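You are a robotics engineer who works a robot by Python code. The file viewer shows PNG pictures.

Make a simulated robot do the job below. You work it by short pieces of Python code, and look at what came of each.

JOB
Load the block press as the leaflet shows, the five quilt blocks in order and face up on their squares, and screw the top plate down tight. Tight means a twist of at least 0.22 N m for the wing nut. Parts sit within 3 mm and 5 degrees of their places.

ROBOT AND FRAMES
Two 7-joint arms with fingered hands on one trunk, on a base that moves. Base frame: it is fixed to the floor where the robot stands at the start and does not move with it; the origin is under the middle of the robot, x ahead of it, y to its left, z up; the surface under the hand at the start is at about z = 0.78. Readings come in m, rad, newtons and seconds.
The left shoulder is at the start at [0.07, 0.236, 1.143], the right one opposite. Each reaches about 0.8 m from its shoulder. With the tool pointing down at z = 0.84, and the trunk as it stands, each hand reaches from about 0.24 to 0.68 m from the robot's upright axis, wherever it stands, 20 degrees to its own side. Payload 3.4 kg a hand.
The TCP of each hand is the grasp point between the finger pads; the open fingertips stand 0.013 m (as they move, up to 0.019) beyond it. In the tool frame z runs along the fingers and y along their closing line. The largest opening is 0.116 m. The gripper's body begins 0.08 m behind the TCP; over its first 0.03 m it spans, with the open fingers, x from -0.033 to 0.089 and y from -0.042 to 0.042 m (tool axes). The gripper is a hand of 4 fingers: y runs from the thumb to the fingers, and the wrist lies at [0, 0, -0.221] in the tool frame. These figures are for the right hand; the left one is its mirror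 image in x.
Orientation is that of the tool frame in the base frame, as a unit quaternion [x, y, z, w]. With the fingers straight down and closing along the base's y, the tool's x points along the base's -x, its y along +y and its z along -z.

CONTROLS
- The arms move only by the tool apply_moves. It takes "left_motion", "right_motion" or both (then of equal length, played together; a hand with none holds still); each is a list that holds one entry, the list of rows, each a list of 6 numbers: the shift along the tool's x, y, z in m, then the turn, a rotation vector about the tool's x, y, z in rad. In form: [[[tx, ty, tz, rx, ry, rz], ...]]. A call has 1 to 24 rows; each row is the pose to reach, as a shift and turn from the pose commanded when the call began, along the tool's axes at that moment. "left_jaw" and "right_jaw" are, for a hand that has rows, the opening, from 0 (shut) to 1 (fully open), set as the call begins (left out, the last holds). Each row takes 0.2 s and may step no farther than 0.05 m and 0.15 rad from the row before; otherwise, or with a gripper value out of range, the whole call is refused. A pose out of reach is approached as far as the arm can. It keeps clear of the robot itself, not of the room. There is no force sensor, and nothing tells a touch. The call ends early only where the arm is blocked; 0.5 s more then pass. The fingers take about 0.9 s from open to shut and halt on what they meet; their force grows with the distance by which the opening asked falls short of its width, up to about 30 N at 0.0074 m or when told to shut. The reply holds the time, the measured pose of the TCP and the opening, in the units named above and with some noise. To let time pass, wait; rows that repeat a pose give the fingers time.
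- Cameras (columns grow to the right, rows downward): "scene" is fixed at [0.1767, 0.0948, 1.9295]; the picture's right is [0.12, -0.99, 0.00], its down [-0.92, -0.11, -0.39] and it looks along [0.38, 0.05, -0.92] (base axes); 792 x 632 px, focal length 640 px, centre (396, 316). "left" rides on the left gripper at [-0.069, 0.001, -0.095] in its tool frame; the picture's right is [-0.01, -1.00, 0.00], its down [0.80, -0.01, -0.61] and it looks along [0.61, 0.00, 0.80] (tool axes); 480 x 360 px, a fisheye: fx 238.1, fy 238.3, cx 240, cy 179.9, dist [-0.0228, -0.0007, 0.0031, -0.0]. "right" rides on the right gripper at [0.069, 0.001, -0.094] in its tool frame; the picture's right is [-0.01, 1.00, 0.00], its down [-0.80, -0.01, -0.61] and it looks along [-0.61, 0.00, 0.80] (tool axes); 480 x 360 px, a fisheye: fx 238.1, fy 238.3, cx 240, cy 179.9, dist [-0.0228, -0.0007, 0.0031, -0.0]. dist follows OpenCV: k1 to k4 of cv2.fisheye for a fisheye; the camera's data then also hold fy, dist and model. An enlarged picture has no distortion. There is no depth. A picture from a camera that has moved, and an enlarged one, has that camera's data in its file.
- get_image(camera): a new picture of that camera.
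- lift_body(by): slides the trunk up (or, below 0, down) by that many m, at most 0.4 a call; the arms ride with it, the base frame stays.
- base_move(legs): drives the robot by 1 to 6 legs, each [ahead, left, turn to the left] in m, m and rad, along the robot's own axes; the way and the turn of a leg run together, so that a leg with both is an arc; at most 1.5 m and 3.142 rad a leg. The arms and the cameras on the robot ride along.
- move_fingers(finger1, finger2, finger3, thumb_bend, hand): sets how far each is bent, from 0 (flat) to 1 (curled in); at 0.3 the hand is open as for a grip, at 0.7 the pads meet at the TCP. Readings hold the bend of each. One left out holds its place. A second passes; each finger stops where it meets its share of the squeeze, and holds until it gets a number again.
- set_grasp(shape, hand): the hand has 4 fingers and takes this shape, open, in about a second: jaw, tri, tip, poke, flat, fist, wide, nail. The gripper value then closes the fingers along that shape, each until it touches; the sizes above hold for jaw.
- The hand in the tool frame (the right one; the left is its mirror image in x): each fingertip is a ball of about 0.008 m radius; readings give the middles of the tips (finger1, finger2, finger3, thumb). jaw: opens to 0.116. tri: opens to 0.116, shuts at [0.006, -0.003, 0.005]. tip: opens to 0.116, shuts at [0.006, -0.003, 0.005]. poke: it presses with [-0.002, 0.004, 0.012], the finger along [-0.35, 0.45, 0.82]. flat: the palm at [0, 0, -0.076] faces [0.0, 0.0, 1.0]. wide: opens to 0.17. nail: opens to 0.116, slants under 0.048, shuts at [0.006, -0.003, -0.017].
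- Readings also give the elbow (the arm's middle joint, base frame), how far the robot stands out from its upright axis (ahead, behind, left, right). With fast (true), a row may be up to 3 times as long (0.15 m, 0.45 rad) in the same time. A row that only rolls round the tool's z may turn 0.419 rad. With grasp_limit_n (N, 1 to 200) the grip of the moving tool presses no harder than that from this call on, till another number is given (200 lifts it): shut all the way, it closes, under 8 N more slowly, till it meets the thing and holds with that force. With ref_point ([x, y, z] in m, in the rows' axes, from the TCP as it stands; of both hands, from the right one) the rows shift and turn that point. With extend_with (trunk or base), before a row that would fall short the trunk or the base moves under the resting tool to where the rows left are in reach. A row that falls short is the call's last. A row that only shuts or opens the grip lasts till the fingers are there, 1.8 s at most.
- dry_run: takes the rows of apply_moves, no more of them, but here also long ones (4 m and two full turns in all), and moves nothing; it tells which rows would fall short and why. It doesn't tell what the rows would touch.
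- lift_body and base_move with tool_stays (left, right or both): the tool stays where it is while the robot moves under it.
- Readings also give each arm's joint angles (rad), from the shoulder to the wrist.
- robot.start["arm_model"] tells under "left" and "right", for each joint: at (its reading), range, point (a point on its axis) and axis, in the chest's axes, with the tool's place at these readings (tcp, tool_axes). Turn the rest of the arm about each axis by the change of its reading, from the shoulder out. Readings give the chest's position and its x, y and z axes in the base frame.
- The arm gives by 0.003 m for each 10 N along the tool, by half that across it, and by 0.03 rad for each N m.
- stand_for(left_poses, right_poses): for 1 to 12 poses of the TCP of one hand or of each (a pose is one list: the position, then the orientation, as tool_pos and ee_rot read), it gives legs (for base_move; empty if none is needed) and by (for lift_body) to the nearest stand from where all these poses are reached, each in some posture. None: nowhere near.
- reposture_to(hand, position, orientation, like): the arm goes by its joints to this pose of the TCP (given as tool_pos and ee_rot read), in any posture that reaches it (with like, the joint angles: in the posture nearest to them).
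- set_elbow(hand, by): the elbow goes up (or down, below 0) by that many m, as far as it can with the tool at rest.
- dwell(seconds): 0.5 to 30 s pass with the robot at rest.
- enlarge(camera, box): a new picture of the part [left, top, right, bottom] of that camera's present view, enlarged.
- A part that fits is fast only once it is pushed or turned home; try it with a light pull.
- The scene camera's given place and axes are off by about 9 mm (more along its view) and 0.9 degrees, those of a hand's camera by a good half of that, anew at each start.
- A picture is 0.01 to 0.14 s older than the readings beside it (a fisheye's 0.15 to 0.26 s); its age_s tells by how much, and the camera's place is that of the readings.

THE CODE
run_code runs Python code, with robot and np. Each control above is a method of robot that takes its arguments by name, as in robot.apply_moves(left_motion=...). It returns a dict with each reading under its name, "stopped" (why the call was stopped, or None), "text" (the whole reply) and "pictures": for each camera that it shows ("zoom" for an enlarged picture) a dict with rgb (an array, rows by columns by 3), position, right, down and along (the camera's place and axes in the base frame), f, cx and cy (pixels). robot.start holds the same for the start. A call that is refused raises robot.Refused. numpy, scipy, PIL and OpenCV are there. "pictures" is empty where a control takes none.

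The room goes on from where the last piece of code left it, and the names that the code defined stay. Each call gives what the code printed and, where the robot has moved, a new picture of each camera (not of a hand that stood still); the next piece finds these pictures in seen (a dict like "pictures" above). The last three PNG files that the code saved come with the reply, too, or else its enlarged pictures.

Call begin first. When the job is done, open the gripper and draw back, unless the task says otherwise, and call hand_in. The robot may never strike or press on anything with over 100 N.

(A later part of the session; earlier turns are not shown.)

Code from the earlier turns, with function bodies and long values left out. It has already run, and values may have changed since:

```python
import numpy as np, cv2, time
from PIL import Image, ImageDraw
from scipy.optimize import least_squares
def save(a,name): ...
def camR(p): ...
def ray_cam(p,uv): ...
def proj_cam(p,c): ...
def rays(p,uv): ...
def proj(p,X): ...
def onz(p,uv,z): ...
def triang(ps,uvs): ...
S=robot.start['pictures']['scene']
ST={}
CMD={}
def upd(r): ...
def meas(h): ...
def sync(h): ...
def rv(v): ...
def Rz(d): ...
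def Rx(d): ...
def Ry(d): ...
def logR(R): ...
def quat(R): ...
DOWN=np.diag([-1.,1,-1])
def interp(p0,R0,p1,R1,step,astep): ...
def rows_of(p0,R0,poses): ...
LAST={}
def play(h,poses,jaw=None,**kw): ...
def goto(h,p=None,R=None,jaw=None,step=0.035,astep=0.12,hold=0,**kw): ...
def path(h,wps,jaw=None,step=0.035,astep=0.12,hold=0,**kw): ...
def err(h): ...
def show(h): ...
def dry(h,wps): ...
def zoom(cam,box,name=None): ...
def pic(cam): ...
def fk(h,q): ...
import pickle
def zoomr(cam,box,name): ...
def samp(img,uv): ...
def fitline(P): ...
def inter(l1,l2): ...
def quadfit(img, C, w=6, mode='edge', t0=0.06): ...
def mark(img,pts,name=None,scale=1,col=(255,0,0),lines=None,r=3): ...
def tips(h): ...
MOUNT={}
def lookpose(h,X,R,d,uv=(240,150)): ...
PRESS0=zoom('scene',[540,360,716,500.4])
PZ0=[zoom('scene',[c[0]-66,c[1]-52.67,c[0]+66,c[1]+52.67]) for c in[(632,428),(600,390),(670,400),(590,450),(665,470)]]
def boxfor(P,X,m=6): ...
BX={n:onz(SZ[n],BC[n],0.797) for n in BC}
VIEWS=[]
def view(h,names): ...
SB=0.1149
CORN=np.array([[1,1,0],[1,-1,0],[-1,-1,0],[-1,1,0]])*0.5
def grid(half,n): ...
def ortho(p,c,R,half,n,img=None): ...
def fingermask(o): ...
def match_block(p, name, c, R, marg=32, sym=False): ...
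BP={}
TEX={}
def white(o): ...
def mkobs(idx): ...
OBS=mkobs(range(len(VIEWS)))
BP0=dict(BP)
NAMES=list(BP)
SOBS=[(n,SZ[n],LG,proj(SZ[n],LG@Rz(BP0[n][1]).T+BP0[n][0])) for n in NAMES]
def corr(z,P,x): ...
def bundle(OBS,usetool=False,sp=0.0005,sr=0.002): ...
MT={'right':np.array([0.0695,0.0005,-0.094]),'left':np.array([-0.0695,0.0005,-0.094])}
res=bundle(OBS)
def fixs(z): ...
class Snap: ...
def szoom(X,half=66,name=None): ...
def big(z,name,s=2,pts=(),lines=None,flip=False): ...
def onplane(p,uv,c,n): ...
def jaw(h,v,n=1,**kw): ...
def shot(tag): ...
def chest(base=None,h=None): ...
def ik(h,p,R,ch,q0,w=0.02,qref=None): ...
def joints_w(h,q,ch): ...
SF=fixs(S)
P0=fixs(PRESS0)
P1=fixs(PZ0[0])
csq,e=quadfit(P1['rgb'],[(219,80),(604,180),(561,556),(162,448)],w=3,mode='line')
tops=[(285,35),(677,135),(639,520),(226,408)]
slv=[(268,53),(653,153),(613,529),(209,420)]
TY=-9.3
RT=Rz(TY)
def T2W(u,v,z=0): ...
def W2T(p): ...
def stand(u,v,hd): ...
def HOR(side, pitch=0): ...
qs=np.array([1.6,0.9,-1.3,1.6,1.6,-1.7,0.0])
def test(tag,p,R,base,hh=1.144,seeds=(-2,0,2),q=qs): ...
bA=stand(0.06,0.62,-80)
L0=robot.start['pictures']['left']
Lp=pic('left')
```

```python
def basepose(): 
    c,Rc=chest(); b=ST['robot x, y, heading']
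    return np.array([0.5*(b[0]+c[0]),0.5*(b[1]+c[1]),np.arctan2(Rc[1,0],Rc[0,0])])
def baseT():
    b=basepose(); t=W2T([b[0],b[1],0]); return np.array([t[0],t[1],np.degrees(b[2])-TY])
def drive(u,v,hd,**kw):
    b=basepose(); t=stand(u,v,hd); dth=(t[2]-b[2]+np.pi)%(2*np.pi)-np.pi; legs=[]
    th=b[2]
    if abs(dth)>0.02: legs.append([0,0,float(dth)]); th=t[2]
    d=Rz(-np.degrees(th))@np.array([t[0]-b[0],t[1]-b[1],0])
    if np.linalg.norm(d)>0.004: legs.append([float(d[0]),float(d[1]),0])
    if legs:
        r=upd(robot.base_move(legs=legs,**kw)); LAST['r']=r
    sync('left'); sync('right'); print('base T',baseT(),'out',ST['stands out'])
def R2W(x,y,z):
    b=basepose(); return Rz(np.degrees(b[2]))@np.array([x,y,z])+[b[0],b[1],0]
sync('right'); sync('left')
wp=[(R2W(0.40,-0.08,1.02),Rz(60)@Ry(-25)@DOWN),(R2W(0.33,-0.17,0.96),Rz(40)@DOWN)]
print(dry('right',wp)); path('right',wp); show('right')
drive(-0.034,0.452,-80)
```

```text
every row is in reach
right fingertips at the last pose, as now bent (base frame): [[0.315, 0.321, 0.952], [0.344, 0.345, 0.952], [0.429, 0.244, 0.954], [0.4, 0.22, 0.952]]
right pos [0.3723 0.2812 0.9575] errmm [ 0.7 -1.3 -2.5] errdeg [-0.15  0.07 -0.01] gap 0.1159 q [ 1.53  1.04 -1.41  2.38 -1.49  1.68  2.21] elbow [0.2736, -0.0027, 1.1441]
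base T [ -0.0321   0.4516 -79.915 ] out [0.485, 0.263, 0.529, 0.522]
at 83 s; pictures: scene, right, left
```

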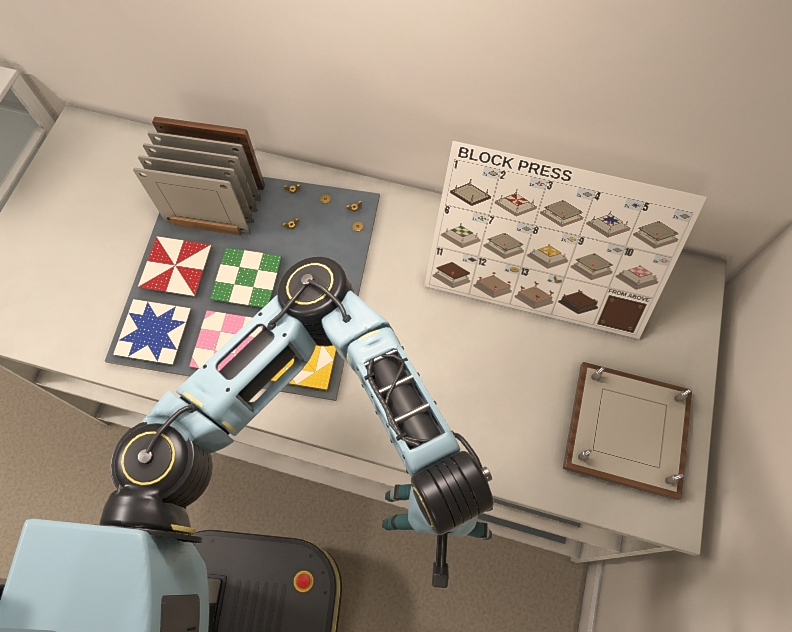

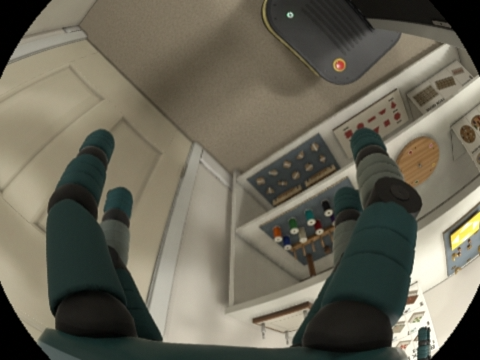

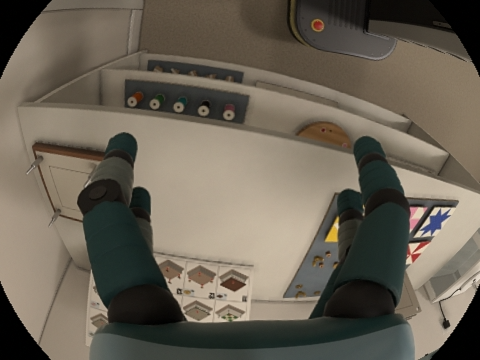

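```python
drive(0.04,0.85,-80)
show('left')
for n in NAMES:
    b=res[1][NAMES.index(n)]; BP[n]=(BP0[n][0]+[b[0],b[1],res[2]],BP0[n][1]+b[2]); BX[n]=BP[n][0]+CORN@Rz(BP[n][1]).T*0.114; print(n,BP[n],W2T(BP[n][0]))
Y=BP['yellow'][0]; PK=BP['pink'][0]; BL=BP['blue'][0]; GR=BP['green'][0]
VP=[]
for X,yaw,tilt,roll,d,uv in [(Y,180,0,0,.22,(240,75)),(Y,140,-15,0,.21,(240,120)),(Y,90,10,10,.21,(240,90)),(PK,60,10,-15,.24,(240,90)),(PK,120,20,20,.22,(240,100)),(PK,180,-15,0,.22,(240,120)),(BL,200,10,-15,.22,(240,100)),(PK,250,0,15,.22,(240,90)),(Y,290,10,0,.24,(240,80)),(Y,230,-10,-15,.2,(240,110))]:
    R=Rz(yaw)@Ry(tilt)@Rx(roll)@DOWN; p=lookpose('left',X,R,d,uv); VP.append((p,R))
print(dry('left',VP[:5]))
q=np.array(ST['left_joint angles'])
for p,R in VP:
    q,e1,e2=ik('left',p,R,chest(),q); print(p,q.round(2),round(e1,4),W2T(joints_w('left',q,chest())[[3,5]]).round(2).ravel())
```

```text
base T [  0.0391   0.8471 -79.6686] out [0.486, 0.263, 0.529, 0.521]
left pos [0.4087 0.4276 1.0108] errmm [0. 0. 0.] errdeg [0. 0. 0.] gap 0.1159 q [ 1.59  1.06 -1.31  2.06  1.71 -1.81  1.02] elbow [0.6423, 0.6148, 1.1568]
red (array([0.7061, 0.5866, 0.7999]), np.float64(-3.6240045797692075)) [0.6021 0.693  0.7999]
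green (array([0.6962, 0.4426, 0.7999]), np.float64(-3.526339654933391)) [0.6155 0.5493 0.7999]
blue (array([0.5661, 0.5956, 0.7999]), np.float64(-3.5651310294348315)) [0.4624 0.6792 0.7999]
pink (array([0.5584, 0.4502, 0.7999]), np.float64(-3.551547496089947)) [0.4783 0.5346 0.7999]
yellow (array([0.5492, 0.3056, 0.7999]), np.float64(-3.5184055324910113)) [0.4926 0.3903 0.7999]
every row is in reach
left fingertips at the last pose, as now bent (base frame): [[0.508, 0.492, 0.914], [0.526, 0.461, 0.927], [0.641, 0.509, 0.885], [0.623, 0.54, 0.871]]
[0.5727 0.3058 0.9227] [ 1.47  1.02 -1.43  1.34  1.51 -1.61  0.3 ] 0.0 [0.53 0.7  1.13 0.52 0.39 1.14]
[0.5599 0.2964 0.9007] [ 1.42  0.82 -1.38  0.91  1.66 -1.72 -0.61] 0.0 [0.5  0.65 1.12 0.55 0.35 1.11]
[0.5684 0.3119 0.9086] [ 1.33  1.21 -1.34  1.5   1.61 -1.37 -1.33] 0.0 [0.55 0.75 1.12 0.54 0.44 1.12]
[0.5369 0.4844 0.9327] [ 1.32  1.75 -1.34  2.49  1.29 -1.41 -1.31] 0.0 [0.55 0.89 1.16 0.41 0.62 1.14]
[0.5748 0.5019 0.9033] [ 1.42  2.14 -1.65  2.42  1.48 -0.88 -0.85] 0.0 [0.5  0.99 1.16 0.5  0.69 1.1 ]
[0.5712 0.4501 0.9106] [ 1.5   1.59 -1.56  1.89  1.8  -1.43  0.26] 0.0 [0.56 0.85 1.14 0.55 0.55 1.12]
[0.559  0.5609 0.9112] [ 1.47  1.64 -1.56  2.24  1.63 -1.79  0.97] 0.0 [0.56 0.86 1.15 0.46 0.58 1.12]
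[0.5326 0.4702 0.9153] [ 1.48  1.47 -1.53  2.31  1.29 -1.65  2.04] 0.0 [0.56 0.82 1.14 0.39 0.56 1.13]
[0.5525 0.2957 0.9415] [ 1.52  0.82 -1.42  1.03  1.57 -1.8   2.13] 0.0001 [0.5  0.65 1.14 0.52 0.35 1.16]
[0.5778 0.3014 0.8903] [ 1.33  0.97 -1.3   1.03  1.73 -1.58  0.88] 0.0 [0.52 0.69 1.11 0.59 0.39 1.1 ]
at 86 s; pictures: scene, right, left
```

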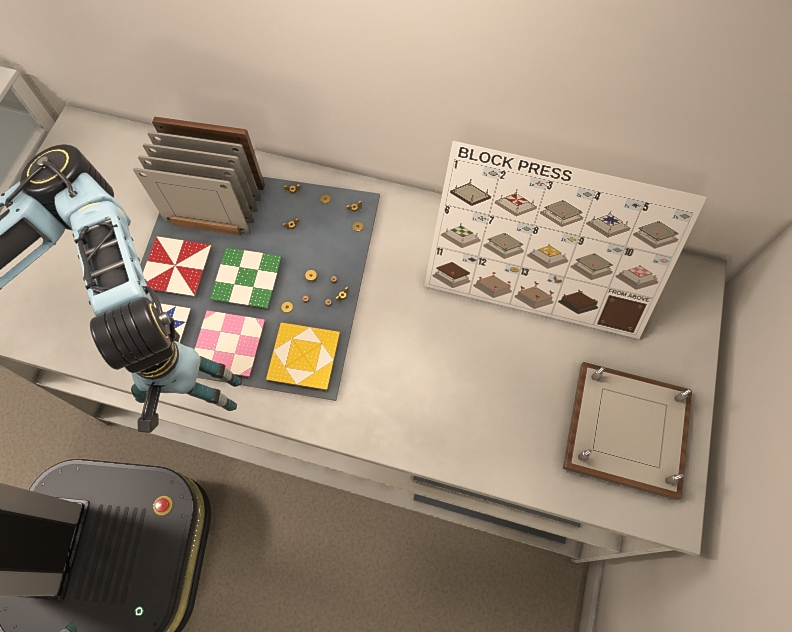

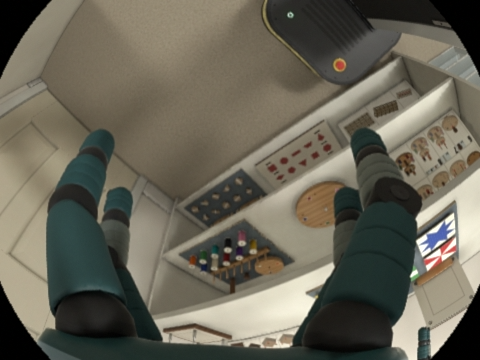

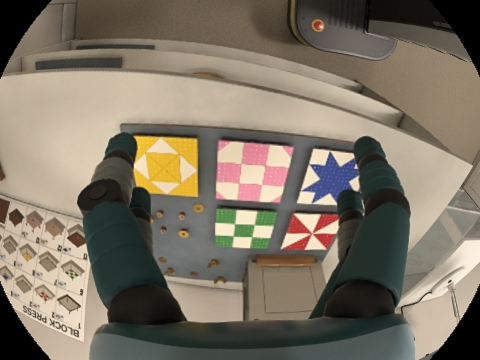

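```python
i0=len(VIEWS)
for p,R in VP:
    goto('left',p,R); show('left'); v=view('left',['yellow','pink','green','blue']); print(list(v['Z']))
OBS2=mkobs(range(i0,len(VIEWS)))
ims=[v['P']['rgb'] for v in VIEWS[i0:]]
save(np.vstack([np.hstack(ims[i:i+3]) for i in(0,3,6)]),'a.png')
for h in('right','left'):
    D=np.array([np.r_[(MOUNT[h][1]@camR(v['P']).T@(v['P']['position']-v['tool'][0]))*1000, logR(v['tool'][1].T@camR(v['P'])@MOUNT[h][1].T)*1000] for v in VIEWS if v['h']==h]); print(h,D.mean(0),D.std(0))
resL=bundle(OBS+OBS2,sp=0.0007,sr=0.0015)
resL2=bundle(OBS+OBS2,True,sp=0.0007,sr=0.0015)
```

```text
left pos [0.5723 0.3072 0.9228] errmm [-0.4  1.4  0.1] errdeg [ 0.11  0.11 -0.11] gap 0.1159 q [ 1.43  1.03 -1.36  1.36  1.48 -1.64  0.3 ] elbow [0.6363, 0.6068, 1.1305]
['yellow', 'green']
left pos [0.5611 0.2973 0.9016] errmm [1.2 0.9 0.9] errdeg [-0.22  0.01 -0.21] gap 0.1159 q [ 1.43  0.84 -1.39  0.95  1.67 -1.72 -0.6 ] elbow [0.6002, 0.5694, 1.1161]
['yellow']
left pos [0.5678 0.3129 0.9106] errmm [-0.6  1.   2. ] errdeg [-0.12 -0.09 -0.25] gap 0.1159 q [ 1.31  1.22 -1.29  1.53  1.6  -1.38 -1.32] elbow [0.6625, 0.6515, 1.1187]
['yellow']
left pos [0.5375 0.4848 0.9338] errmm [0.6 0.4 1.1] errdeg [-0.1  -0.08 -0.24] gap 0.1159 q [ 1.32  1.76 -1.32  2.5   1.31 -1.42 -1.32] elbow [0.6872, 0.7916, 1.1502]
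['yellow', 'pink']
left pos [0.5747 0.503  0.9035] errmm [-0.1  1.1  0.2] errdeg [ 0.    0.3  -0.22] gap 0.1159 q [ 1.38  2.16 -1.6   2.43  1.52 -0.88 -0.86] elbow [0.655, 0.8972, 1.1624]
['yellow', 'pink', 'green']
left pos [0.5713 0.4517 0.911 ] errmm [0.1 1.6 0.4] errdeg [-0.13  0.17 -0.1 ] gap 0.1159 q [ 1.33  1.6  -1.38  1.91  1.81 -1.45  0.27] elbow [0.6891, 0.7524, 1.138]
['yellow', 'pink', 'green']
left pos [0.5597 0.5625 0.9109] errmm [ 0.7  1.6 -0.3] errdeg [-0.39 -0.29 -0.51] gap 0.1159 q [ 1.27  1.66 -1.34  2.26  1.65 -1.79  0.97] elbow [0.6882, 0.7678, 1.1469]
['blue']
left pos [0.5327 0.472  0.9172] errmm [0.1 1.8 1.9] errdeg [0.02 0.14 0.04] gap 0.1159 q [ 1.25  1.47 -1.28  2.32  1.3  -1.69  2.04] elbow [0.6816, 0.7175, 1.1318]
['pink', 'green', 'blue']
left pos [0.5514 0.2968 0.9424] errmm [-1.1  1.1  0.9] errdeg [ 0.17  0.26 -0.11] gap 0.1159 q [ 1.4   0.8  -1.18  1.06  1.44 -1.89  2.13] elbow [0.5969, 0.5636, 1.1159]
['yellow', 'pink', 'green', 'blue']
left pos [0.5782 0.301  0.891 ] errmm [ 0.4 -0.4  0.7] errdeg [0.07 0.37 0.14] gap 0.1159 q [ 1.25  0.97 -1.14  1.06  1.66 -1.64  0.9 ] elbow [0.6295, 0.6014, 1.0943]
['yellow', 'pink', 'green', 'blue']
9 yellow 16 0.997 | 9 green 8 0.994 | 10 yellow 16 0.997 | 11 yellow 16 0.993 | 12 yellow 16 0.998 | 12 pink 16 0.993 | 13 yellow 16 0.993 | 13 pink 16 0.991 | 13 green 10 0.997 | 14 yellow 13 0.996 | 14 pink 16 0.988 | 14 green 16 0.998 | 15 blue 16 0.995 | 16 pink 16 0.994 | 16 green 13 0.997 | 16 blue 16 0.997 | 17 yellow 16 0.998 | 17 pink 16 0.996 | 17 green 11 0.986 | 17 blue 14 0.989 | 18 yellow 16 0.995 | 18 pink 13 0.995 | 18 green 16 0.995 | 18 blue 0 0.627 | 
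right [ 69.5693  -0.5458 -94.1446   1.3788   0.9987  -0.1652] [0.834  0.9018 1.2152 1.1813 1.2892 1.0742]
left [-69.5224   0.6864 -93.4576   2.017   -1.5389   0.3509] [1.3172 1.3539 0.9237 1.2201 1.7466 0.7828]
cost 63.537314542748916 z 0.7989312009072271 size 0.11363824715967986
scene [ 1.4928  2.5177 11.9739  1.7228  5.0309 12.8105] +- [1.43 1.36 2.57 1.04 1.18 1.31]
right [ 4.145  -1.9034  5.8593  3.3545  3.0889 -5.6662] +- [0.35 0.53 0.68 0.82 1.16 1.27]
left [-3.9672 -3.202  -5.1576 -1.0431  2.8664 -0.7935] +- [0.33 0.52 0.67 0.81 1.14 1.23]
B [[ 0.0052 -0.0136 -0.7746]
 [ 0.0033 -0.0118 -0.7683]
 [ 0.0069 -0.0118 -0.7832]
 [ 0.0049 -0.0101 -0.7783]
 [ 0.0029 -0.0082 -0.7779]]
N [[ 0.75 -0.84  1.46  0.45  0.38  0.43]
 [ 0.    0.67  0.94 -0.67  0.15 -0.09]
 [-0.15 -0.73 -0.   -0.71  0.46 -0.36]
 [-0.79 -0.05  0.09 -0.32  0.71 -1.07]
 [-0.12  0.4  -0.38  0.79  0.71 -0.07]
 [ 0.44 -0.2  -0.45  0.87 -1.16  0.71]
 [ 0.11  0.43 -0.17  0.06 -0.63  0.52]
 [-0.31  0.25 -0.63 -0.15 -0.49  0.11]
 [ 0.19 -0.08 -0.25 -0.19 -0.06 -0.4 ]
 [-0.46  0.04 -0.72  0.42 -0.17 -0.42]
 [-0.14  0.36 -0.04 -0.38 -0.19 -0.16]
 [-0.76  0.13  0.18 -0.   -0.99  0.2 ]
 [ 0.34 -0.69  1.06 -0.1   0.92  0.23]
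 [ 0.24  0.41  0.07 -1.18  0.07  0.51]
 [ 0.9  -0.56  0.53  2.21 -0.01 -1.43]
 [ 0.99 -0.06 -0.44  0.56  1.06 -0.15]
 [-0.88 -0.52 -0.03  0.9   0.39  0.39]
 [ 0.52  1.    0.25 -2.99 -0.17 -0.19]
 [-0.86 -0.12 -0.98  0.07 -0.79  0.92]]
[0.14, 0.15, 0.15, 0.25, 0.22, 0.24, 0.17, 0.15, 0.61, 0.14, 0.2, 0.36, 0.09, 0.24, 0.17, 0.35, 0.24, 0.16, 0.22, 0.17, 0.19, 0.25, 0.14, 0.19, 0.12, 0.28, 0.13, 0.24, 0.19, 0.31, 0.24, 0.3, 0.28, 0.2, 0.2, 0.1, 0.31, 0.26, 0.18, 0.22, 0.11]
cost 62.22289194845748 z 0.7997038741217215 size 0.11369556189932424
scene [ 0.4942  2.6686 10.388   1.7035  5.1063 12.8734] +- [1.42 1.35 2.5  1.04 1.18 1.31]
right [ 3.9656 -1.4757  5.0896  3.3145  2.8993 -5.6802] +- [0.35 0.53 0.66 0.82 1.17 1.27]
left [-3.7276 -3.2824 -5.609  -1.1547  2.765  -0.7692] +- [0.31 0.53 0.67 0.8  1.14 1.23]
B [[ 0.0047 -0.0125 -0.7792]
 [ 0.0027 -0.0108 -0.7719]
 [ 0.0062 -0.0107 -0.7888]
 [ 0.0043 -0.0091 -0.7828]
 [ 0.0023 -0.0073 -0.7826]]
N [[-0.23  0.28 -0.12  0.03 -0.37 -0.06]
 [-0.18  0.43 -1.14 -0.17 -0.12 -0.13]
 [-0.5  -1.03  0.4  -0.6   0.36 -0.44]
 [ 0.33  1.29 -0.37 -1.12  1.27 -0.7 ]
 [ 0.14 -0.12  0.24  1.03  1.08  0.11]
 [ 0.42  0.06 -0.07  0.72 -1.07  0.77]
 [ 0.74 -0.74  0.96  0.51 -0.3   0.7 ]
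 [-0.14  0.03 -0.22 -0.07 -0.3   0.2 ]
 [-0.41 -0.18  0.33 -0.21 -0.35 -0.64]
 [ 0.15  0.39 -0.18 -0.06  0.34 -0.12]
 [-1.02 -0.81 -0.2   0.69 -0.87 -0.37]
 [ 0.36 -0.53  0.58  0.51 -0.12  0.66]
 [-0.32  0.12 -0.27 -0.81  0.86  0.06]
 [ 0.56  0.46 -0.26 -1.2   0.14  0.58]
 [-0.45  0.39 -0.08  1.6  -0.77 -1.65]
 [ 0.07  0.66 -0.75 -0.03  0.49 -0.47]
 [-0.31 -1.2   0.16  1.31  0.65  0.48]
 [ 0.3  -0.69  0.   -2.29 -0.31 -0.38]
 [ 0.4   0.85  1.08 -0.03 -0.32  1.08]]
[0.13, 0.14, 0.15, 0.24, 0.22, 0.22, 0.18, 0.15, 0.62, 0.15, 0.17, 0.34, 0.09, 0.24, 0.17, 0.36, 0.23, 0.15, 0.22, 0.17, 0.17, 0.25, 0.14, 0.2, 0.1, 0.24, 0.13, 0.24, 0.2, 0.29, 0.26, 0.33, 0.28, 0.19, 0.2, 0.12, 0.33, 0.3, 0.17, 0.24, 0.11]
at 112 s; pictures: scene, left, a.png
```

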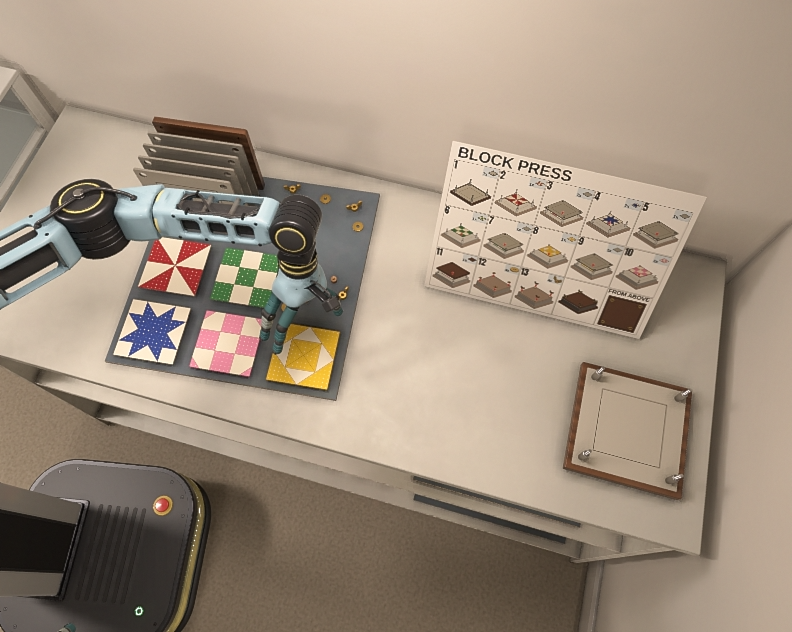

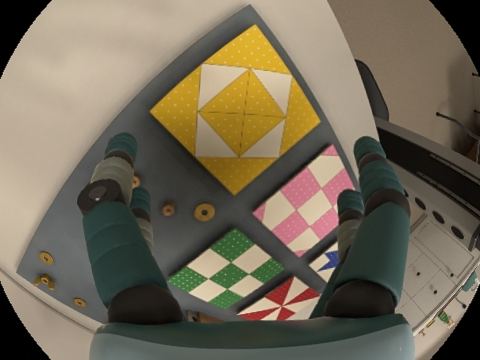

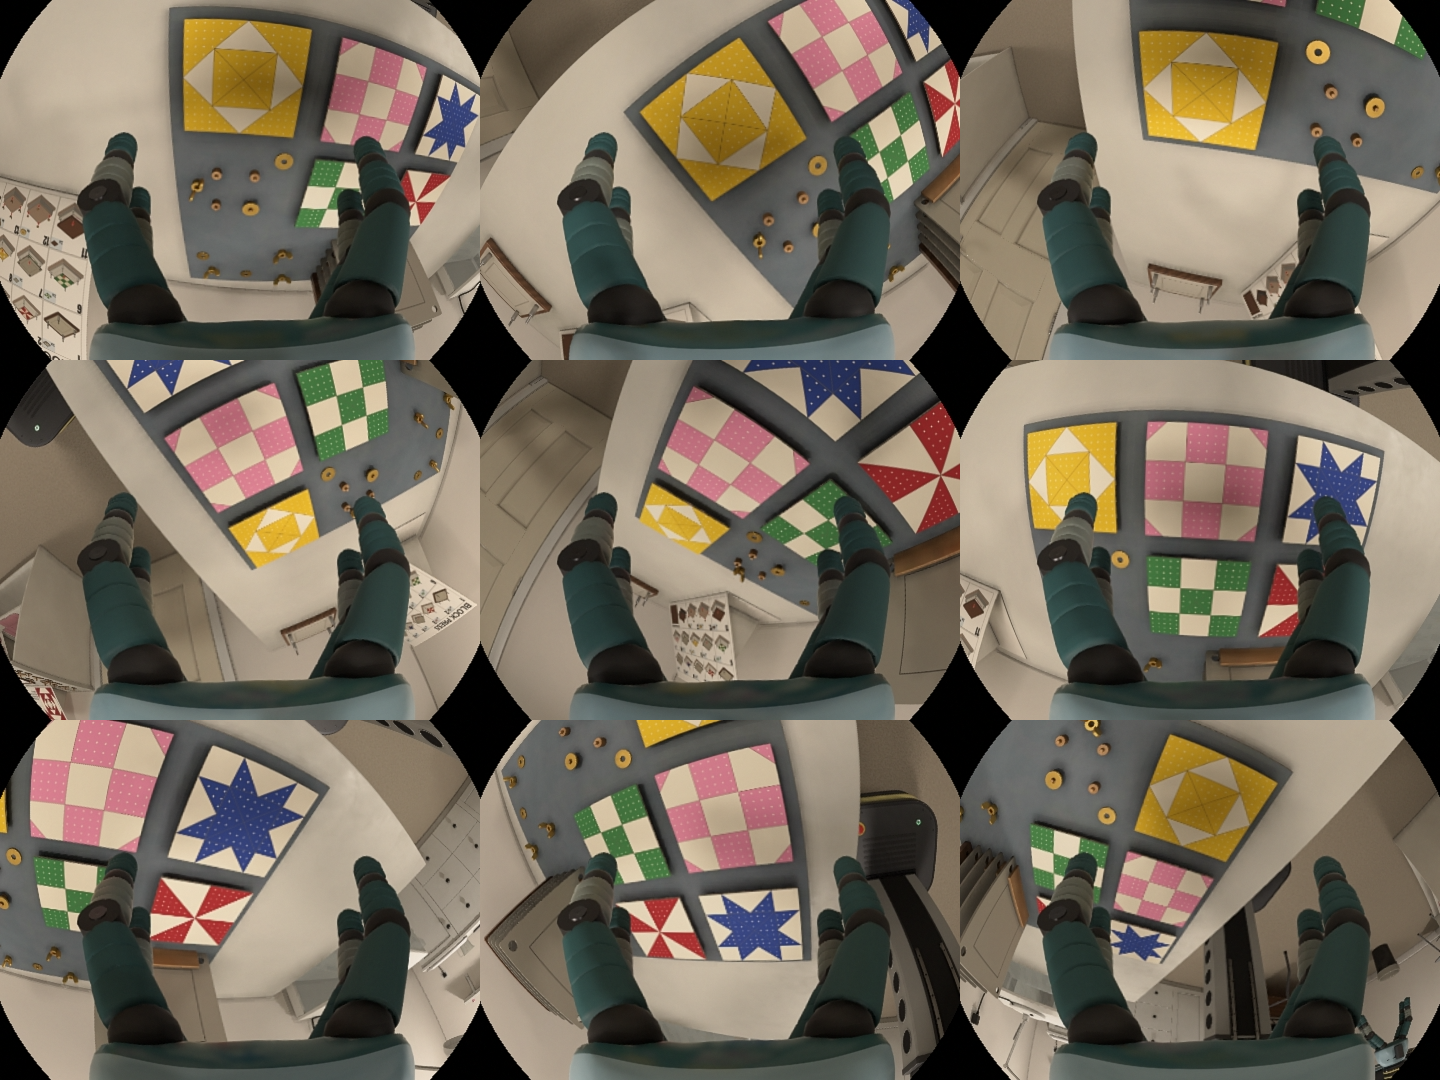

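```python
for h in('right','left'):
    D=np.array([logR(v['tool'][1].T@camR(v['P'])@MOUNT[h][1].T) for v in VIEWS if v['h']==h]).mean(0)
    MOUNT[h]=(MOUNT[h][0],rv(D)@MOUNT[h][1])
CAL={k:0.5*(resL[0][k]+resL2[0][k]) for k in resL[0]}
for n in NAMES:
    i=NAMES.index(n); b=0.5*(resL[1][i]+resL2[1][i]); BP[n]=(BP0[n][0]+[b[0],b[1],0.5*(resL[2]+resL2[2])],BP0[n][1]+b[2])
SF=fixs(S)
pickle.dump(dict(CAL=CAL,MOUNT=MOUNT,MT=MT,BP=BP,TEX=TEX),open('cal.pkl','wb'))
def TD(yaw): return Rz(yaw+TY)@DOWN
goto('left',T2W(0.50,0.45,0.99),TD(180))
drive(0.04,0.22,-80); show('left')
PC=T2W(0.5194,-0.214,0.80)
PV=[]
for yaw,tilt,roll,d,uv in [(180,0,0,.25,(240,90)),(90,15,0,.25,(240,110)),(135,35,0,.24,(240,140)),(250,0,0,.27,(240,80))]:
    R=Rz(yaw+TY)@Ry(tilt)@Rx(roll)@DOWN; p=lookpose('left',PC,R,d,uv); PV.append((p,R))
q=np.array(ST['left_joint angles'])
for p,R in PV:
    q,e1,e2=ik('left',p,R,chest(),q); print(W2T(p),q.round(2),round(e1,4),W2T(joints_w('left',q,chest())[[3,5]]).round(2).ravel(),W2T(p+R@[-0.09,0,-0.095]))
```

```text
base T [  0.0409   0.217  -79.3419] out [0.556, 0.263, 0.547, 0.521]
left pos [ 0.4693 -0.2577  0.9902] errmm [0. 0. 0.] errdeg [0. 0. 0.] gap 0.1159 q [ 1.37  1.18 -1.1   1.65  1.52 -1.86  0.26] elbow [0.5602, 0.0221, 1.1272]
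[ 0.5216 -0.2143  0.9484] [ 1.33  1.07 -1.15  1.44  1.43 -1.76  0.15] 0.0 [ 0.54  0.09  1.12  0.52 -0.21  1.17] [ 0.4316 -0.2143  1.0434]
[ 0.5189 -0.16    0.9324] [ 1.24  1.5  -1.21  1.93  1.5  -1.35 -1.33] 0.0 [ 0.56  0.2   1.14  0.52 -0.1   1.15] [ 0.5189 -0.0485  1.0009]
[ 0.4458 -0.1414  0.8743] [ 1.    1.37 -1.32  2.38  0.66 -1.49  0.11] 0.0 [ 0.56  0.17  1.1   0.36 -0.05  1.06] [ 0.3551 -0.0508  0.9005]
[ 0.5224 -0.2067  0.9705] [ 1.24  1.05 -0.95  1.47  1.37 -1.88  1.37] 0.0 [ 0.54  0.09  1.11  0.52 -0.21  1.19] [ 0.4916 -0.2913  1.0655]
at 119 s; pictures: scene, right, left
```

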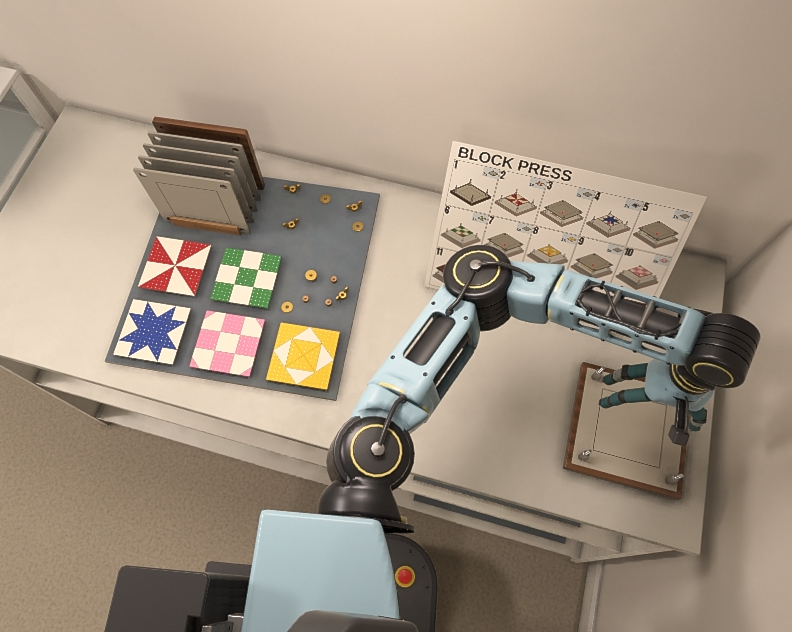

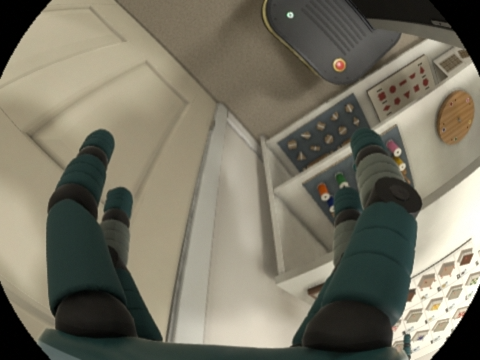

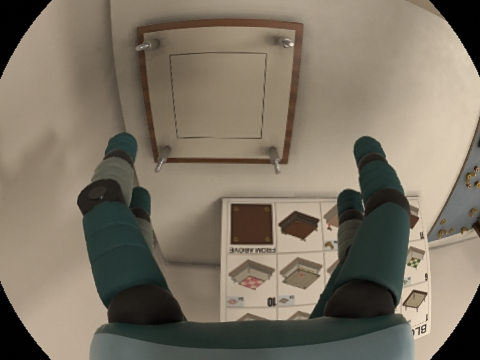

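```python
PV[2]=(PV[2][0]+T2W(-0.02,0.02,0.03),PV[2][1])
POST={k:np.array(v) for k,v in dict(FL=(.075,.075),FR=(.075,-.075),NR=(-.075,-.075),NL=(-.075,.075)).items()}
def postW(k,z): return np.r_[(PC+T2W(*POST[k]))[:2],z]
PVW=[]
SQ=CORN*0.115
for i,(p,R) in enumerate([PV[0],PV[3],PV[1],PV[2]]):
    goto('left',p,R); sn=Snap('left')
    X=PC+SQ@RT.T
    z=sn.zoom(boxfor(sn.F,X,8))
    zs={k:sn.at(postW(k,0.835),40) for k in POST}
    PVW.append((sn,z,zs))
Qs=[]
for sn,z,zs in PVW:
    c,e=quadfit(z['rgb'],proj(z,PC+SQ@RT.T),w=14,mode='line'); c,e=quadfit(z['rgb'],c,w=3,mode='line'); Qs.append(c); print(np.round(e,2))
P1=fixs(PZ0[0]); P0=fixs(PRESS0)
Q=[]
for j in range(4):
    X,e=triang([v[1] for v in PVW]+[P1],[c[j] for c in Qs]+[csq[j]]); Q.append(X); print(W2T(X),(np.array(e)*1000).round(2))
Q=np.array(Q); print(W2T(Q.mean(0)),np.linalg.norm(Q-np.roll(Q,1,0),axis=1))
save(np.vstack([np.hstack([mark(v[2][k]['rgb'],proj(v[2][k],[postW(k,z) for z in(0.8,0.83,0.857)])) for k in POST]) for v in PVW]),'a.png')
```

```text
[0.04 1.54 0.07 0.39]
[0.02 1.66 0.01 0.01]
[0.02 0.07 0.01 1.67]
[0.01 0.01 0.03 0.03]
[ 0.5759 -0.1518  0.8023] [0.21 0.7  3.32 2.07 1.53]
[ 0.5779 -0.268   0.7977] [3.52 5.02 0.35 2.31 1.57]
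[ 0.4624 -0.2708  0.7964] [4.7  0.85 1.95 2.77 3.21]
[ 0.4622 -0.1519  0.8011] [0.07 0.91 3.19 1.44 1.91]
[ 0.5196 -0.2106  0.7994] [0.1136 0.1163 0.1155 0.119 ]
at 131 s; pictures: scene, left, a.png
```

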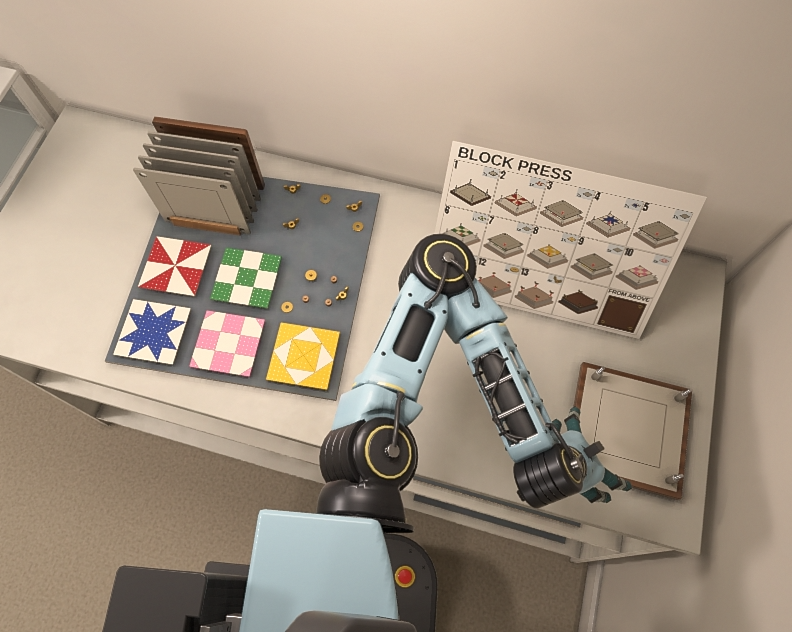

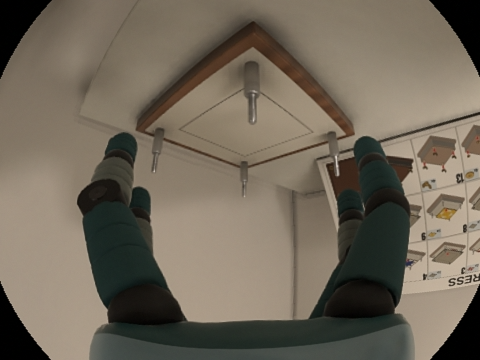

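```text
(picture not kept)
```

```python
PC=T2W(0.5194,-0.209,0.80)
Qs=[]
for sn,z,zs in PVW:
    c,e=quadfit(z['rgb'],proj(z,PC+SQ@RT.T),w=10,mode='line'); c,e=quadfit(z['rgb'],c,w=3,mode='line'); Qs.append(c); print(np.round(e,2))
Q=[]
for j in range(4):
    X,e=triang([v[1] for v in PVW],[c[j] for c in Qs]); Q.append(X); print(W2T(X),(np.array(e)*1000).round(2))
Q=np.array(Q); print(W2T(Q.mean(0)),np.linalg.norm(Q-np.roll(Q,1,0),axis=1))
def posefit(obs,c0,R0,dof=6,prior=None,fs=1.0):
    # obs: list of (pic, local pts, uv)
    def un(x):
        if dof==6: return c0+x[:3],rv(x[3:])@R0
        if dof==4: return c0+x[:3],rv([0,0,x[3]])@R0
        return c0+[x[0],x[1],0],rv([0,0,x[2]])@R0
    def f(x):
        c,R=un(x); r=[(proj(p,L@R.T+c)-uv).ravel() for p,L,uv in obs]
        if prior is not None: r.append(x/np.array(prior)*0.3)
        return np.concatenate(r)
    s=least_squares(f,np.zeros(dof),x_scale=0.001,loss='soft_l1',f_scale=fs); c,R=un(s.x)
    return c,R,np.sqrt(np.mean(s.fun**2))
def desc(c,R): return 'T %s tilt/yaw(deg) %s'%(W2T(c),np.degrees(logR(RT.T@R)).round(2))
for v,cq in zip(PVW,Qs):
    c,R,e=posefit([(v[1],SQ,cq)],PC,RT); print(desc(c,R),e)
    c,R,e=posefit([(v[1],SQ,cq)],PC,RT,4); print('   ',desc(c,R),e)
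tp=[[(273,305),(742,300),(1230,240),(1702,260)],[(247,805),(749,806),(1222,549),(1680,809)],[(241,1268),(726,1257),(1193,1253),(1678,1264)]]
for j,k in enumerate(POST):
    X,e=triang([PVW[i][2][k] for i in range(3)],[np.array(tp[i][j])-[480*j,480*i]+.5 for i in range(3)]); print(k,W2T(X),(np.array(e)*1000).round(2))
```

```text
[0.04 0.02 0.07 0.02]
[0.01 0.01 0.01 0.01]
[0.02 0.07 0.01 0.04]
[0.01 0.01 0.03 0.03]
[ 0.5771 -0.1509  0.8003] [0.49 0.09 0.32 0.62]
[ 0.5768 -0.2655  0.8003] [0.43 0.15 0.2  0.54]
[ 0.4622 -0.2653  0.8001] [0.2  0.04 0.27 0.2 ]
[ 0.4625 -0.1508  0.8001] [0.32 0.18 0.22 0.14]
[ 0.5196 -0.2081  0.8002] [0.1146 0.1146 0.1146 0.1146]
T [ 0.5198 -0.2084  0.7988] tilt/yaw(deg) [ 0.13 -0.13 -0.14] 0.0575178102775825
    T [ 0.5198 -0.2083  0.7989] tilt/yaw(deg) [ 0.    0.   -0.15] 0.11863676560400957
T [ 0.5197 -0.2079  0.7994] tilt/yaw(deg) [ 0.04  0.   -0.16] 0.016298681240047238
    T [ 0.5197 -0.2079  0.7994] tilt/yaw(deg) [ 0.    0.   -0.16] 0.026774669247023514
T [ 0.5196 -0.2087  0.799 ] tilt/yaw(deg) [-0.12 -0.14 -0.07] 0.025149104547704262
    T [ 0.5196 -0.2086  0.7991] tilt/yaw(deg) [ 0.    0.   -0.11] 0.17526905570011794
T [ 0.5199 -0.2081  0.8005] tilt/yaw(deg) [ 0.15 -0.15  0.07] 0.011273136776916607
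    T [ 0.5199 -0.2081  0.8005] tilt/yaw(deg) [0.   0.   0.02] 0.2981068440289403
FL [ 0.5945 -0.1337  0.8553] [0.29 0.5  0.41]
FR [ 0.5942 -0.2834  0.8544] [0.46 0.31 0.3 ]
NR [ 0.4443 -0.283   0.8537] [0.3  0.15 0.21]
NL [ 0.445  -0.1332  0.8552] [0.33 0.21 0.27]
at 131 s; pictures: none, as the robot has not moved
```

```python
PC=T2W(0.5196,-0.2082,0.7999); RP=Rz(TY-0.1)
def postW(k,z): return np.r_[(PC+RP@np.r_[POST[k],0])[:2],z]
sc=0.5*(resL[3]+resL2[3])
sob=[(p,(L*(1+sc))@Rz(BP[n][1]).T+BP[n][0],uv) for n,p,L,uv in SOBS]
sob+= [(PZ0[0],PC+CORN*0.1146@RP.T,csq)]*4
def scorr(z,x):
    q=corr(z,S,x[:6]); 
    if len(x)>6: q['f']=z['f']*(1+x[6])
    return q
for nn in(6,7):
    def f(x): return np.concatenate([(proj(scorr(p,x),X)-uv).ravel() for p,X,uv in sob]+[x[:3]/0.008,x[6:]/0.01])
    s=least_squares(f,np.r_[CAL['scene'],np.zeros(nn-6)],x_scale=0.001); print(s.x*1000,np.std(s.fun),s.fun[-12:].round(2))
    print(proj(scorr(PRESS0,s.x),[postW(k,0.8547) for k in POST])-(np.array(tops)+.5))
    if nn==6: x6=s.x
print(CAL['scene']*1000)
```

```text
[ 2.7519  1.4577 12.2623  1.1509  3.5277 11.5741] 0.6441984070249526 [-1.13  1.59 -0.12  0.23  0.37 -1.36 -0.64  0.14 -1.13  0.34  0.18  1.53]
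[[ 0.763  -0.8411]
 [ 0.7539  0.2698]
 [-2.1709  0.9606]
 [-1.2062  0.7565]]
[ 2.7036  1.3233 13.1757  1.0375  3.5742 11.5853 -0.7791] 0.641423648779352 [ 1.57 -0.13  0.2   0.35 -1.34 -0.62  0.15 -1.12  0.34  0.17  1.65 -0.08]
[[ 0.7821 -0.8303]
 [ 0.7842  0.2834]
 [-2.0911  1.0217]
 [-1.151   0.8101]]
[ 0.9935  2.5931 11.1809  1.7131  5.0686 12.8419]
at 131 s; pictures: none, as the robot has not moved
```

```python
CAL['scene']=x6.copy(); SF=fixs(S)
def snapsync(h,dwell=0.5):
    sn=Snap(h,dwell); CMD[h]=(sn.pt.copy(),sn.Rt.copy()); return sn
def blockpose(z,name,c,R,dof=6):
    for it in range(2):
        Lc,uv,sc_=match_block(z,name,c,R); c,R,e=posefit([(z,Lc*(0.1139/SB),uv)],c,R,dof)
    return c,R,sc_,e,len(Lc)
goto('left',T2W(0.48,-0.10,1.0),TD(180))
drive(0.04,0.90,-80)
upd(robot.set_grasp(shape='wide',hand='left'))
name='red'; c,yaw=BP[name]; Rg=Rz(180+yaw)@DOWN
wp=[(np.r_[c[:2]-[0.05,0],0.95],Rg),(np.r_[c[:2],0.86],Rg)]
print(dry('left',wp)); path('left',wp,jaw=0.76); sn=snapsync('left'); show('left')
z=sn.zoom(boxfor(sn.F,c+CORN@Rz(yaw).T*0.114),'a.png')
cb,Rb,s_,e,n_=blockpose(z,name,c,Rz(yaw),4); print(cb,c,np.degrees(logR(Rb)),yaw,s_,e,n_); print(sn.pt)
```

```text
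base T [  0.0372   0.9062 -79.3477] out [0.475, 0.263, 0.571, 0.521]
every row is in reach
left fingertips at the last pose, as now bent (base frame): [[0.681, 0.496, 0.872], [0.719, 0.493, 0.872], [0.731, 0.68, 0.872], [0.693, 0.683, 0.872]]
left pos [0.7061 0.5881 0.8583] errmm [-0.2  0.   0.4] errdeg [-0.07 -0.    0.07] gap 0.1296 q [ 1.01  1.88 -1.34  1.95  1.61 -1.23 -0.01] elbow [0.69, 0.8765, 1.1814]
[0.7061 0.5889 0.799 ] [0.7061 0.5875 0.7993] [ 0.      0.     -3.5397] -3.635557223552933 0.9986349457067438 0.2437114284031295 16
[0.7063 0.5881 0.8579]
at 142 s; pictures: scene, right, left, a.png
```

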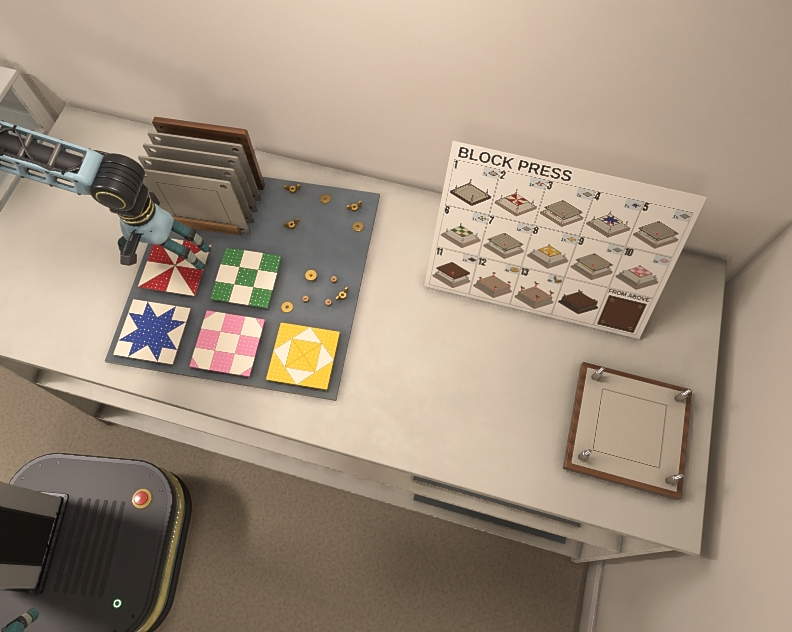

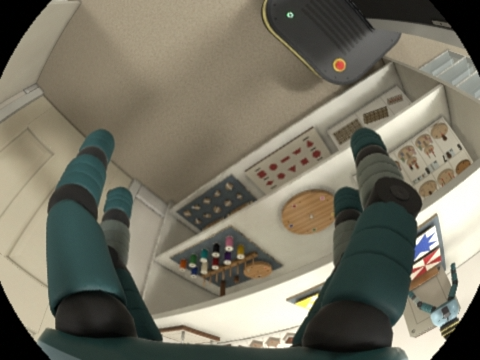

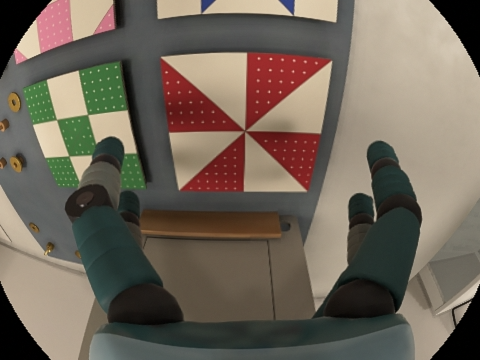

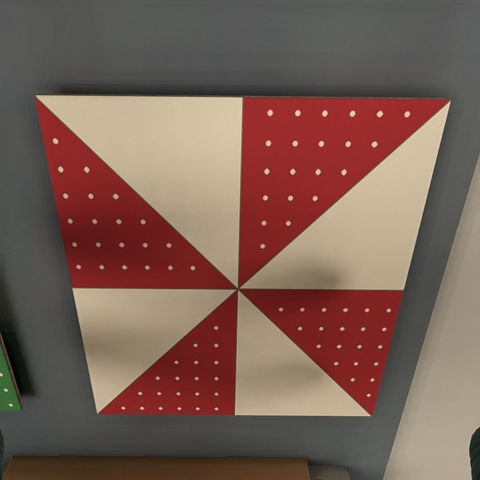

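```python
def inhand(sn,c,R): return sn.Rt.T@(c-sn.pt), sn.Rt.T@R
goto('left',np.r_[cb[:2],cb[2]+0.007],Rg,step=0.012); sn=snapsync('left'); show('left')
z=sn.zoom(boxfor(sn.F,c+CORN@Rz(yaw).T*0.114),'a.png')
cb2,Rb2,s_,e,n_=blockpose(z,name,cb,Rb,6); print(cb2,np.degrees(logR(Rb2)),s_,e,n_); print(inhand(sn,cb2,Rb2)[0],sn.tips)
```

```text
left pos [0.7056 0.5891 0.8077] errmm [-0.1  0.7 -0.2] errdeg [-0.01  0.17 -0.06] gap 0.1296 q [ 0.94  1.81 -1.42  1.89  1.56 -1.09  0.01] elbow [0.6925, 0.8562, 1.1727]
[0.706  0.5883 0.8002] [ 0.2033 -0.1703 -3.5011] 0.9951622931424524 0.1249031205763887 16
[0.0003 0.0001 0.0078] [[-0.0187  0.0719  0.0014]
 [ 0.0193  0.0721  0.0007]
 [ 0.0193 -0.072   0.0013]
 [-0.019  -0.0723  0.001 ]]
at 144 s; pictures: scene, left, a.png
```

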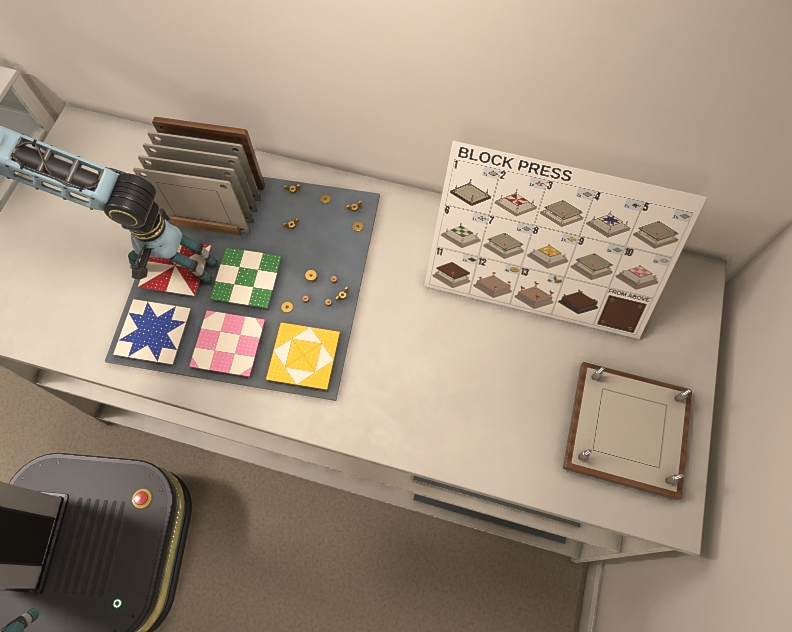

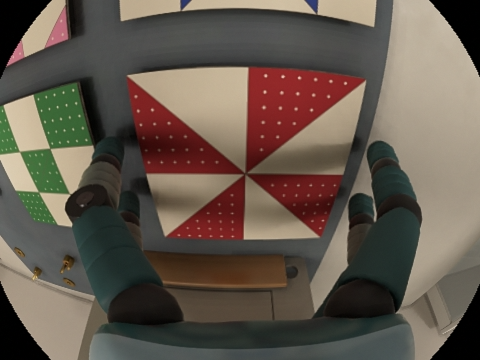

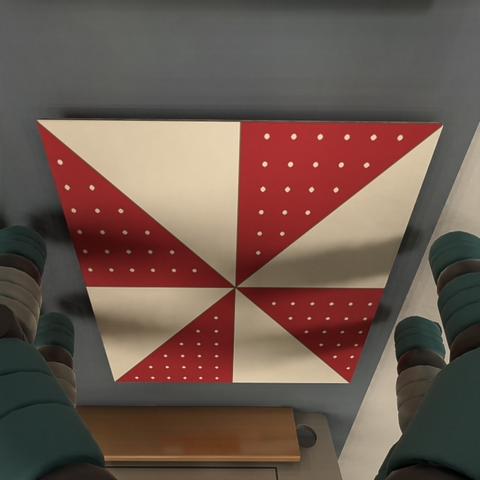

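```python
goto('left',CMD['left'][0]-[0,0,0.0013])
jaw('left',0.55,n=2,grasp_limit_n=8); sn=Snap('left'); show('left'); print(sn.tips)
def heldblock(name,loc,name_png=None):
    sn=Snap('left'); c=sn.pt+sn.Rt@loc[0]; R=sn.Rt@loc[1]
    z=sn.zoom(boxfor(sn.F,c+CORN@R.T*0.114),name_png)
    c,R,s_,e,n_=blockpose(z,name,c,R,6); l=inhand(sn,c,R)
    print('block',desc(c,R),'inhand',l[0]*1000,np.degrees(logR(l[1]@loc[1].T)).round(2),round(s_,3),round(e,2),n_)
    return sn,l
loc=inhand(sn,cb2,Rb2)
sn,loc=heldblock(name,loc)
goto('left',CMD['left'][0]+[0,0,0.02],step=0.005)
sn,loc=heldblock(name,loc,'a.png'); show('left'); print(sn.tips)
```

```text
left pos [0.7066 0.5888 0.8078] errmm [0.9 0.4 1.2] errdeg [-0.01  0.06 -0.06] gap 0.107 q [ 0.94  1.81 -1.42  1.89  1.56 -1.08  0.01] elbow [0.6946, 0.8621, 1.1708]
[[-0.018   0.0632  0.0042]
 [ 0.0192  0.0617  0.0046]
 [ 0.0189 -0.0636  0.0051]
 [-0.0183 -0.0621  0.0041]]
block T [0.602  0.6946 0.8003] tilt/yaw(deg) [ 0.24 -0.18  6.2 ] inhand [0.0753 0.0957 7.4782] [ 0.03  0.03 -0.4 ] 0.995 0.13 14
block T [0.6024 0.6953 0.817 ] tilt/yaw(deg) [0.13 0.12 6.17] inhand [ 0.0631 -0.0094  8.7226] [-0.08 -0.11 -0.01] 0.995 0.14 14
left pos [0.7073 0.5889 0.826 ] errmm [ 1.6  0.5 -0.6] errdeg [-0.01  0.17 -0.06] gap 0.1068 q [ 1.    1.85 -1.41  1.92  1.58 -1.15 -0.  ] elbow [0.6953, 0.8675, 1.1743]
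[[-0.0194  0.0626  0.0039]
 [ 0.0192  0.0617  0.0046]
 [ 0.0196 -0.0619  0.0051]
 [-0.0183 -0.0621  0.0041]]
at 149 s; pictures: scene, left, a.png
```

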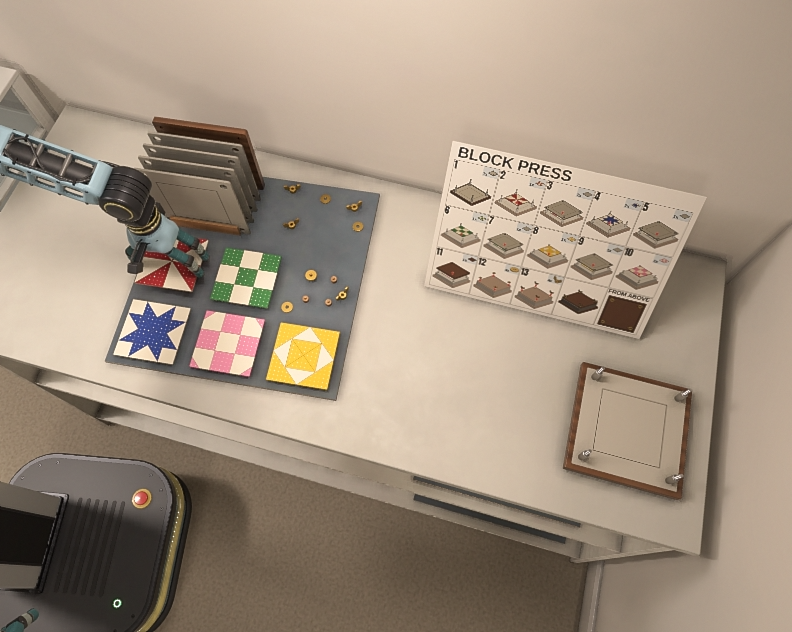

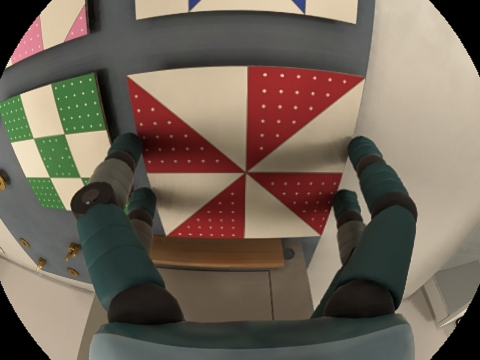

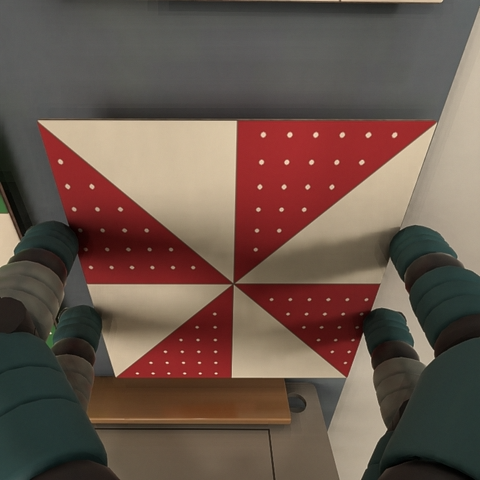

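```python
for i in range(2):
    upd(robot.dwell(seconds=3)); sn,loc=heldblock(name,loc); print(ST['left_finger_gap'])
```

```text
block T [0.6036 0.7024 0.7991] tilt/yaw(deg) [ 0.24 -0.09  8.33] inhand [ 2.1521 -6.942  26.6399] [ 0.09  0.21 -2.16] 0.995 0.12 14
0.0924
block T [0.6036 0.7024 0.799 ] tilt/yaw(deg) [ 0.19 -0.06  8.31] inhand [ 2.1389 -6.9638 26.6604] [-0.04 -0.03  0.02] 0.996 0.13 16
0.0933
at 156 s; pictures: scene, left, 314_zoom.png, 318_zoom.png
```

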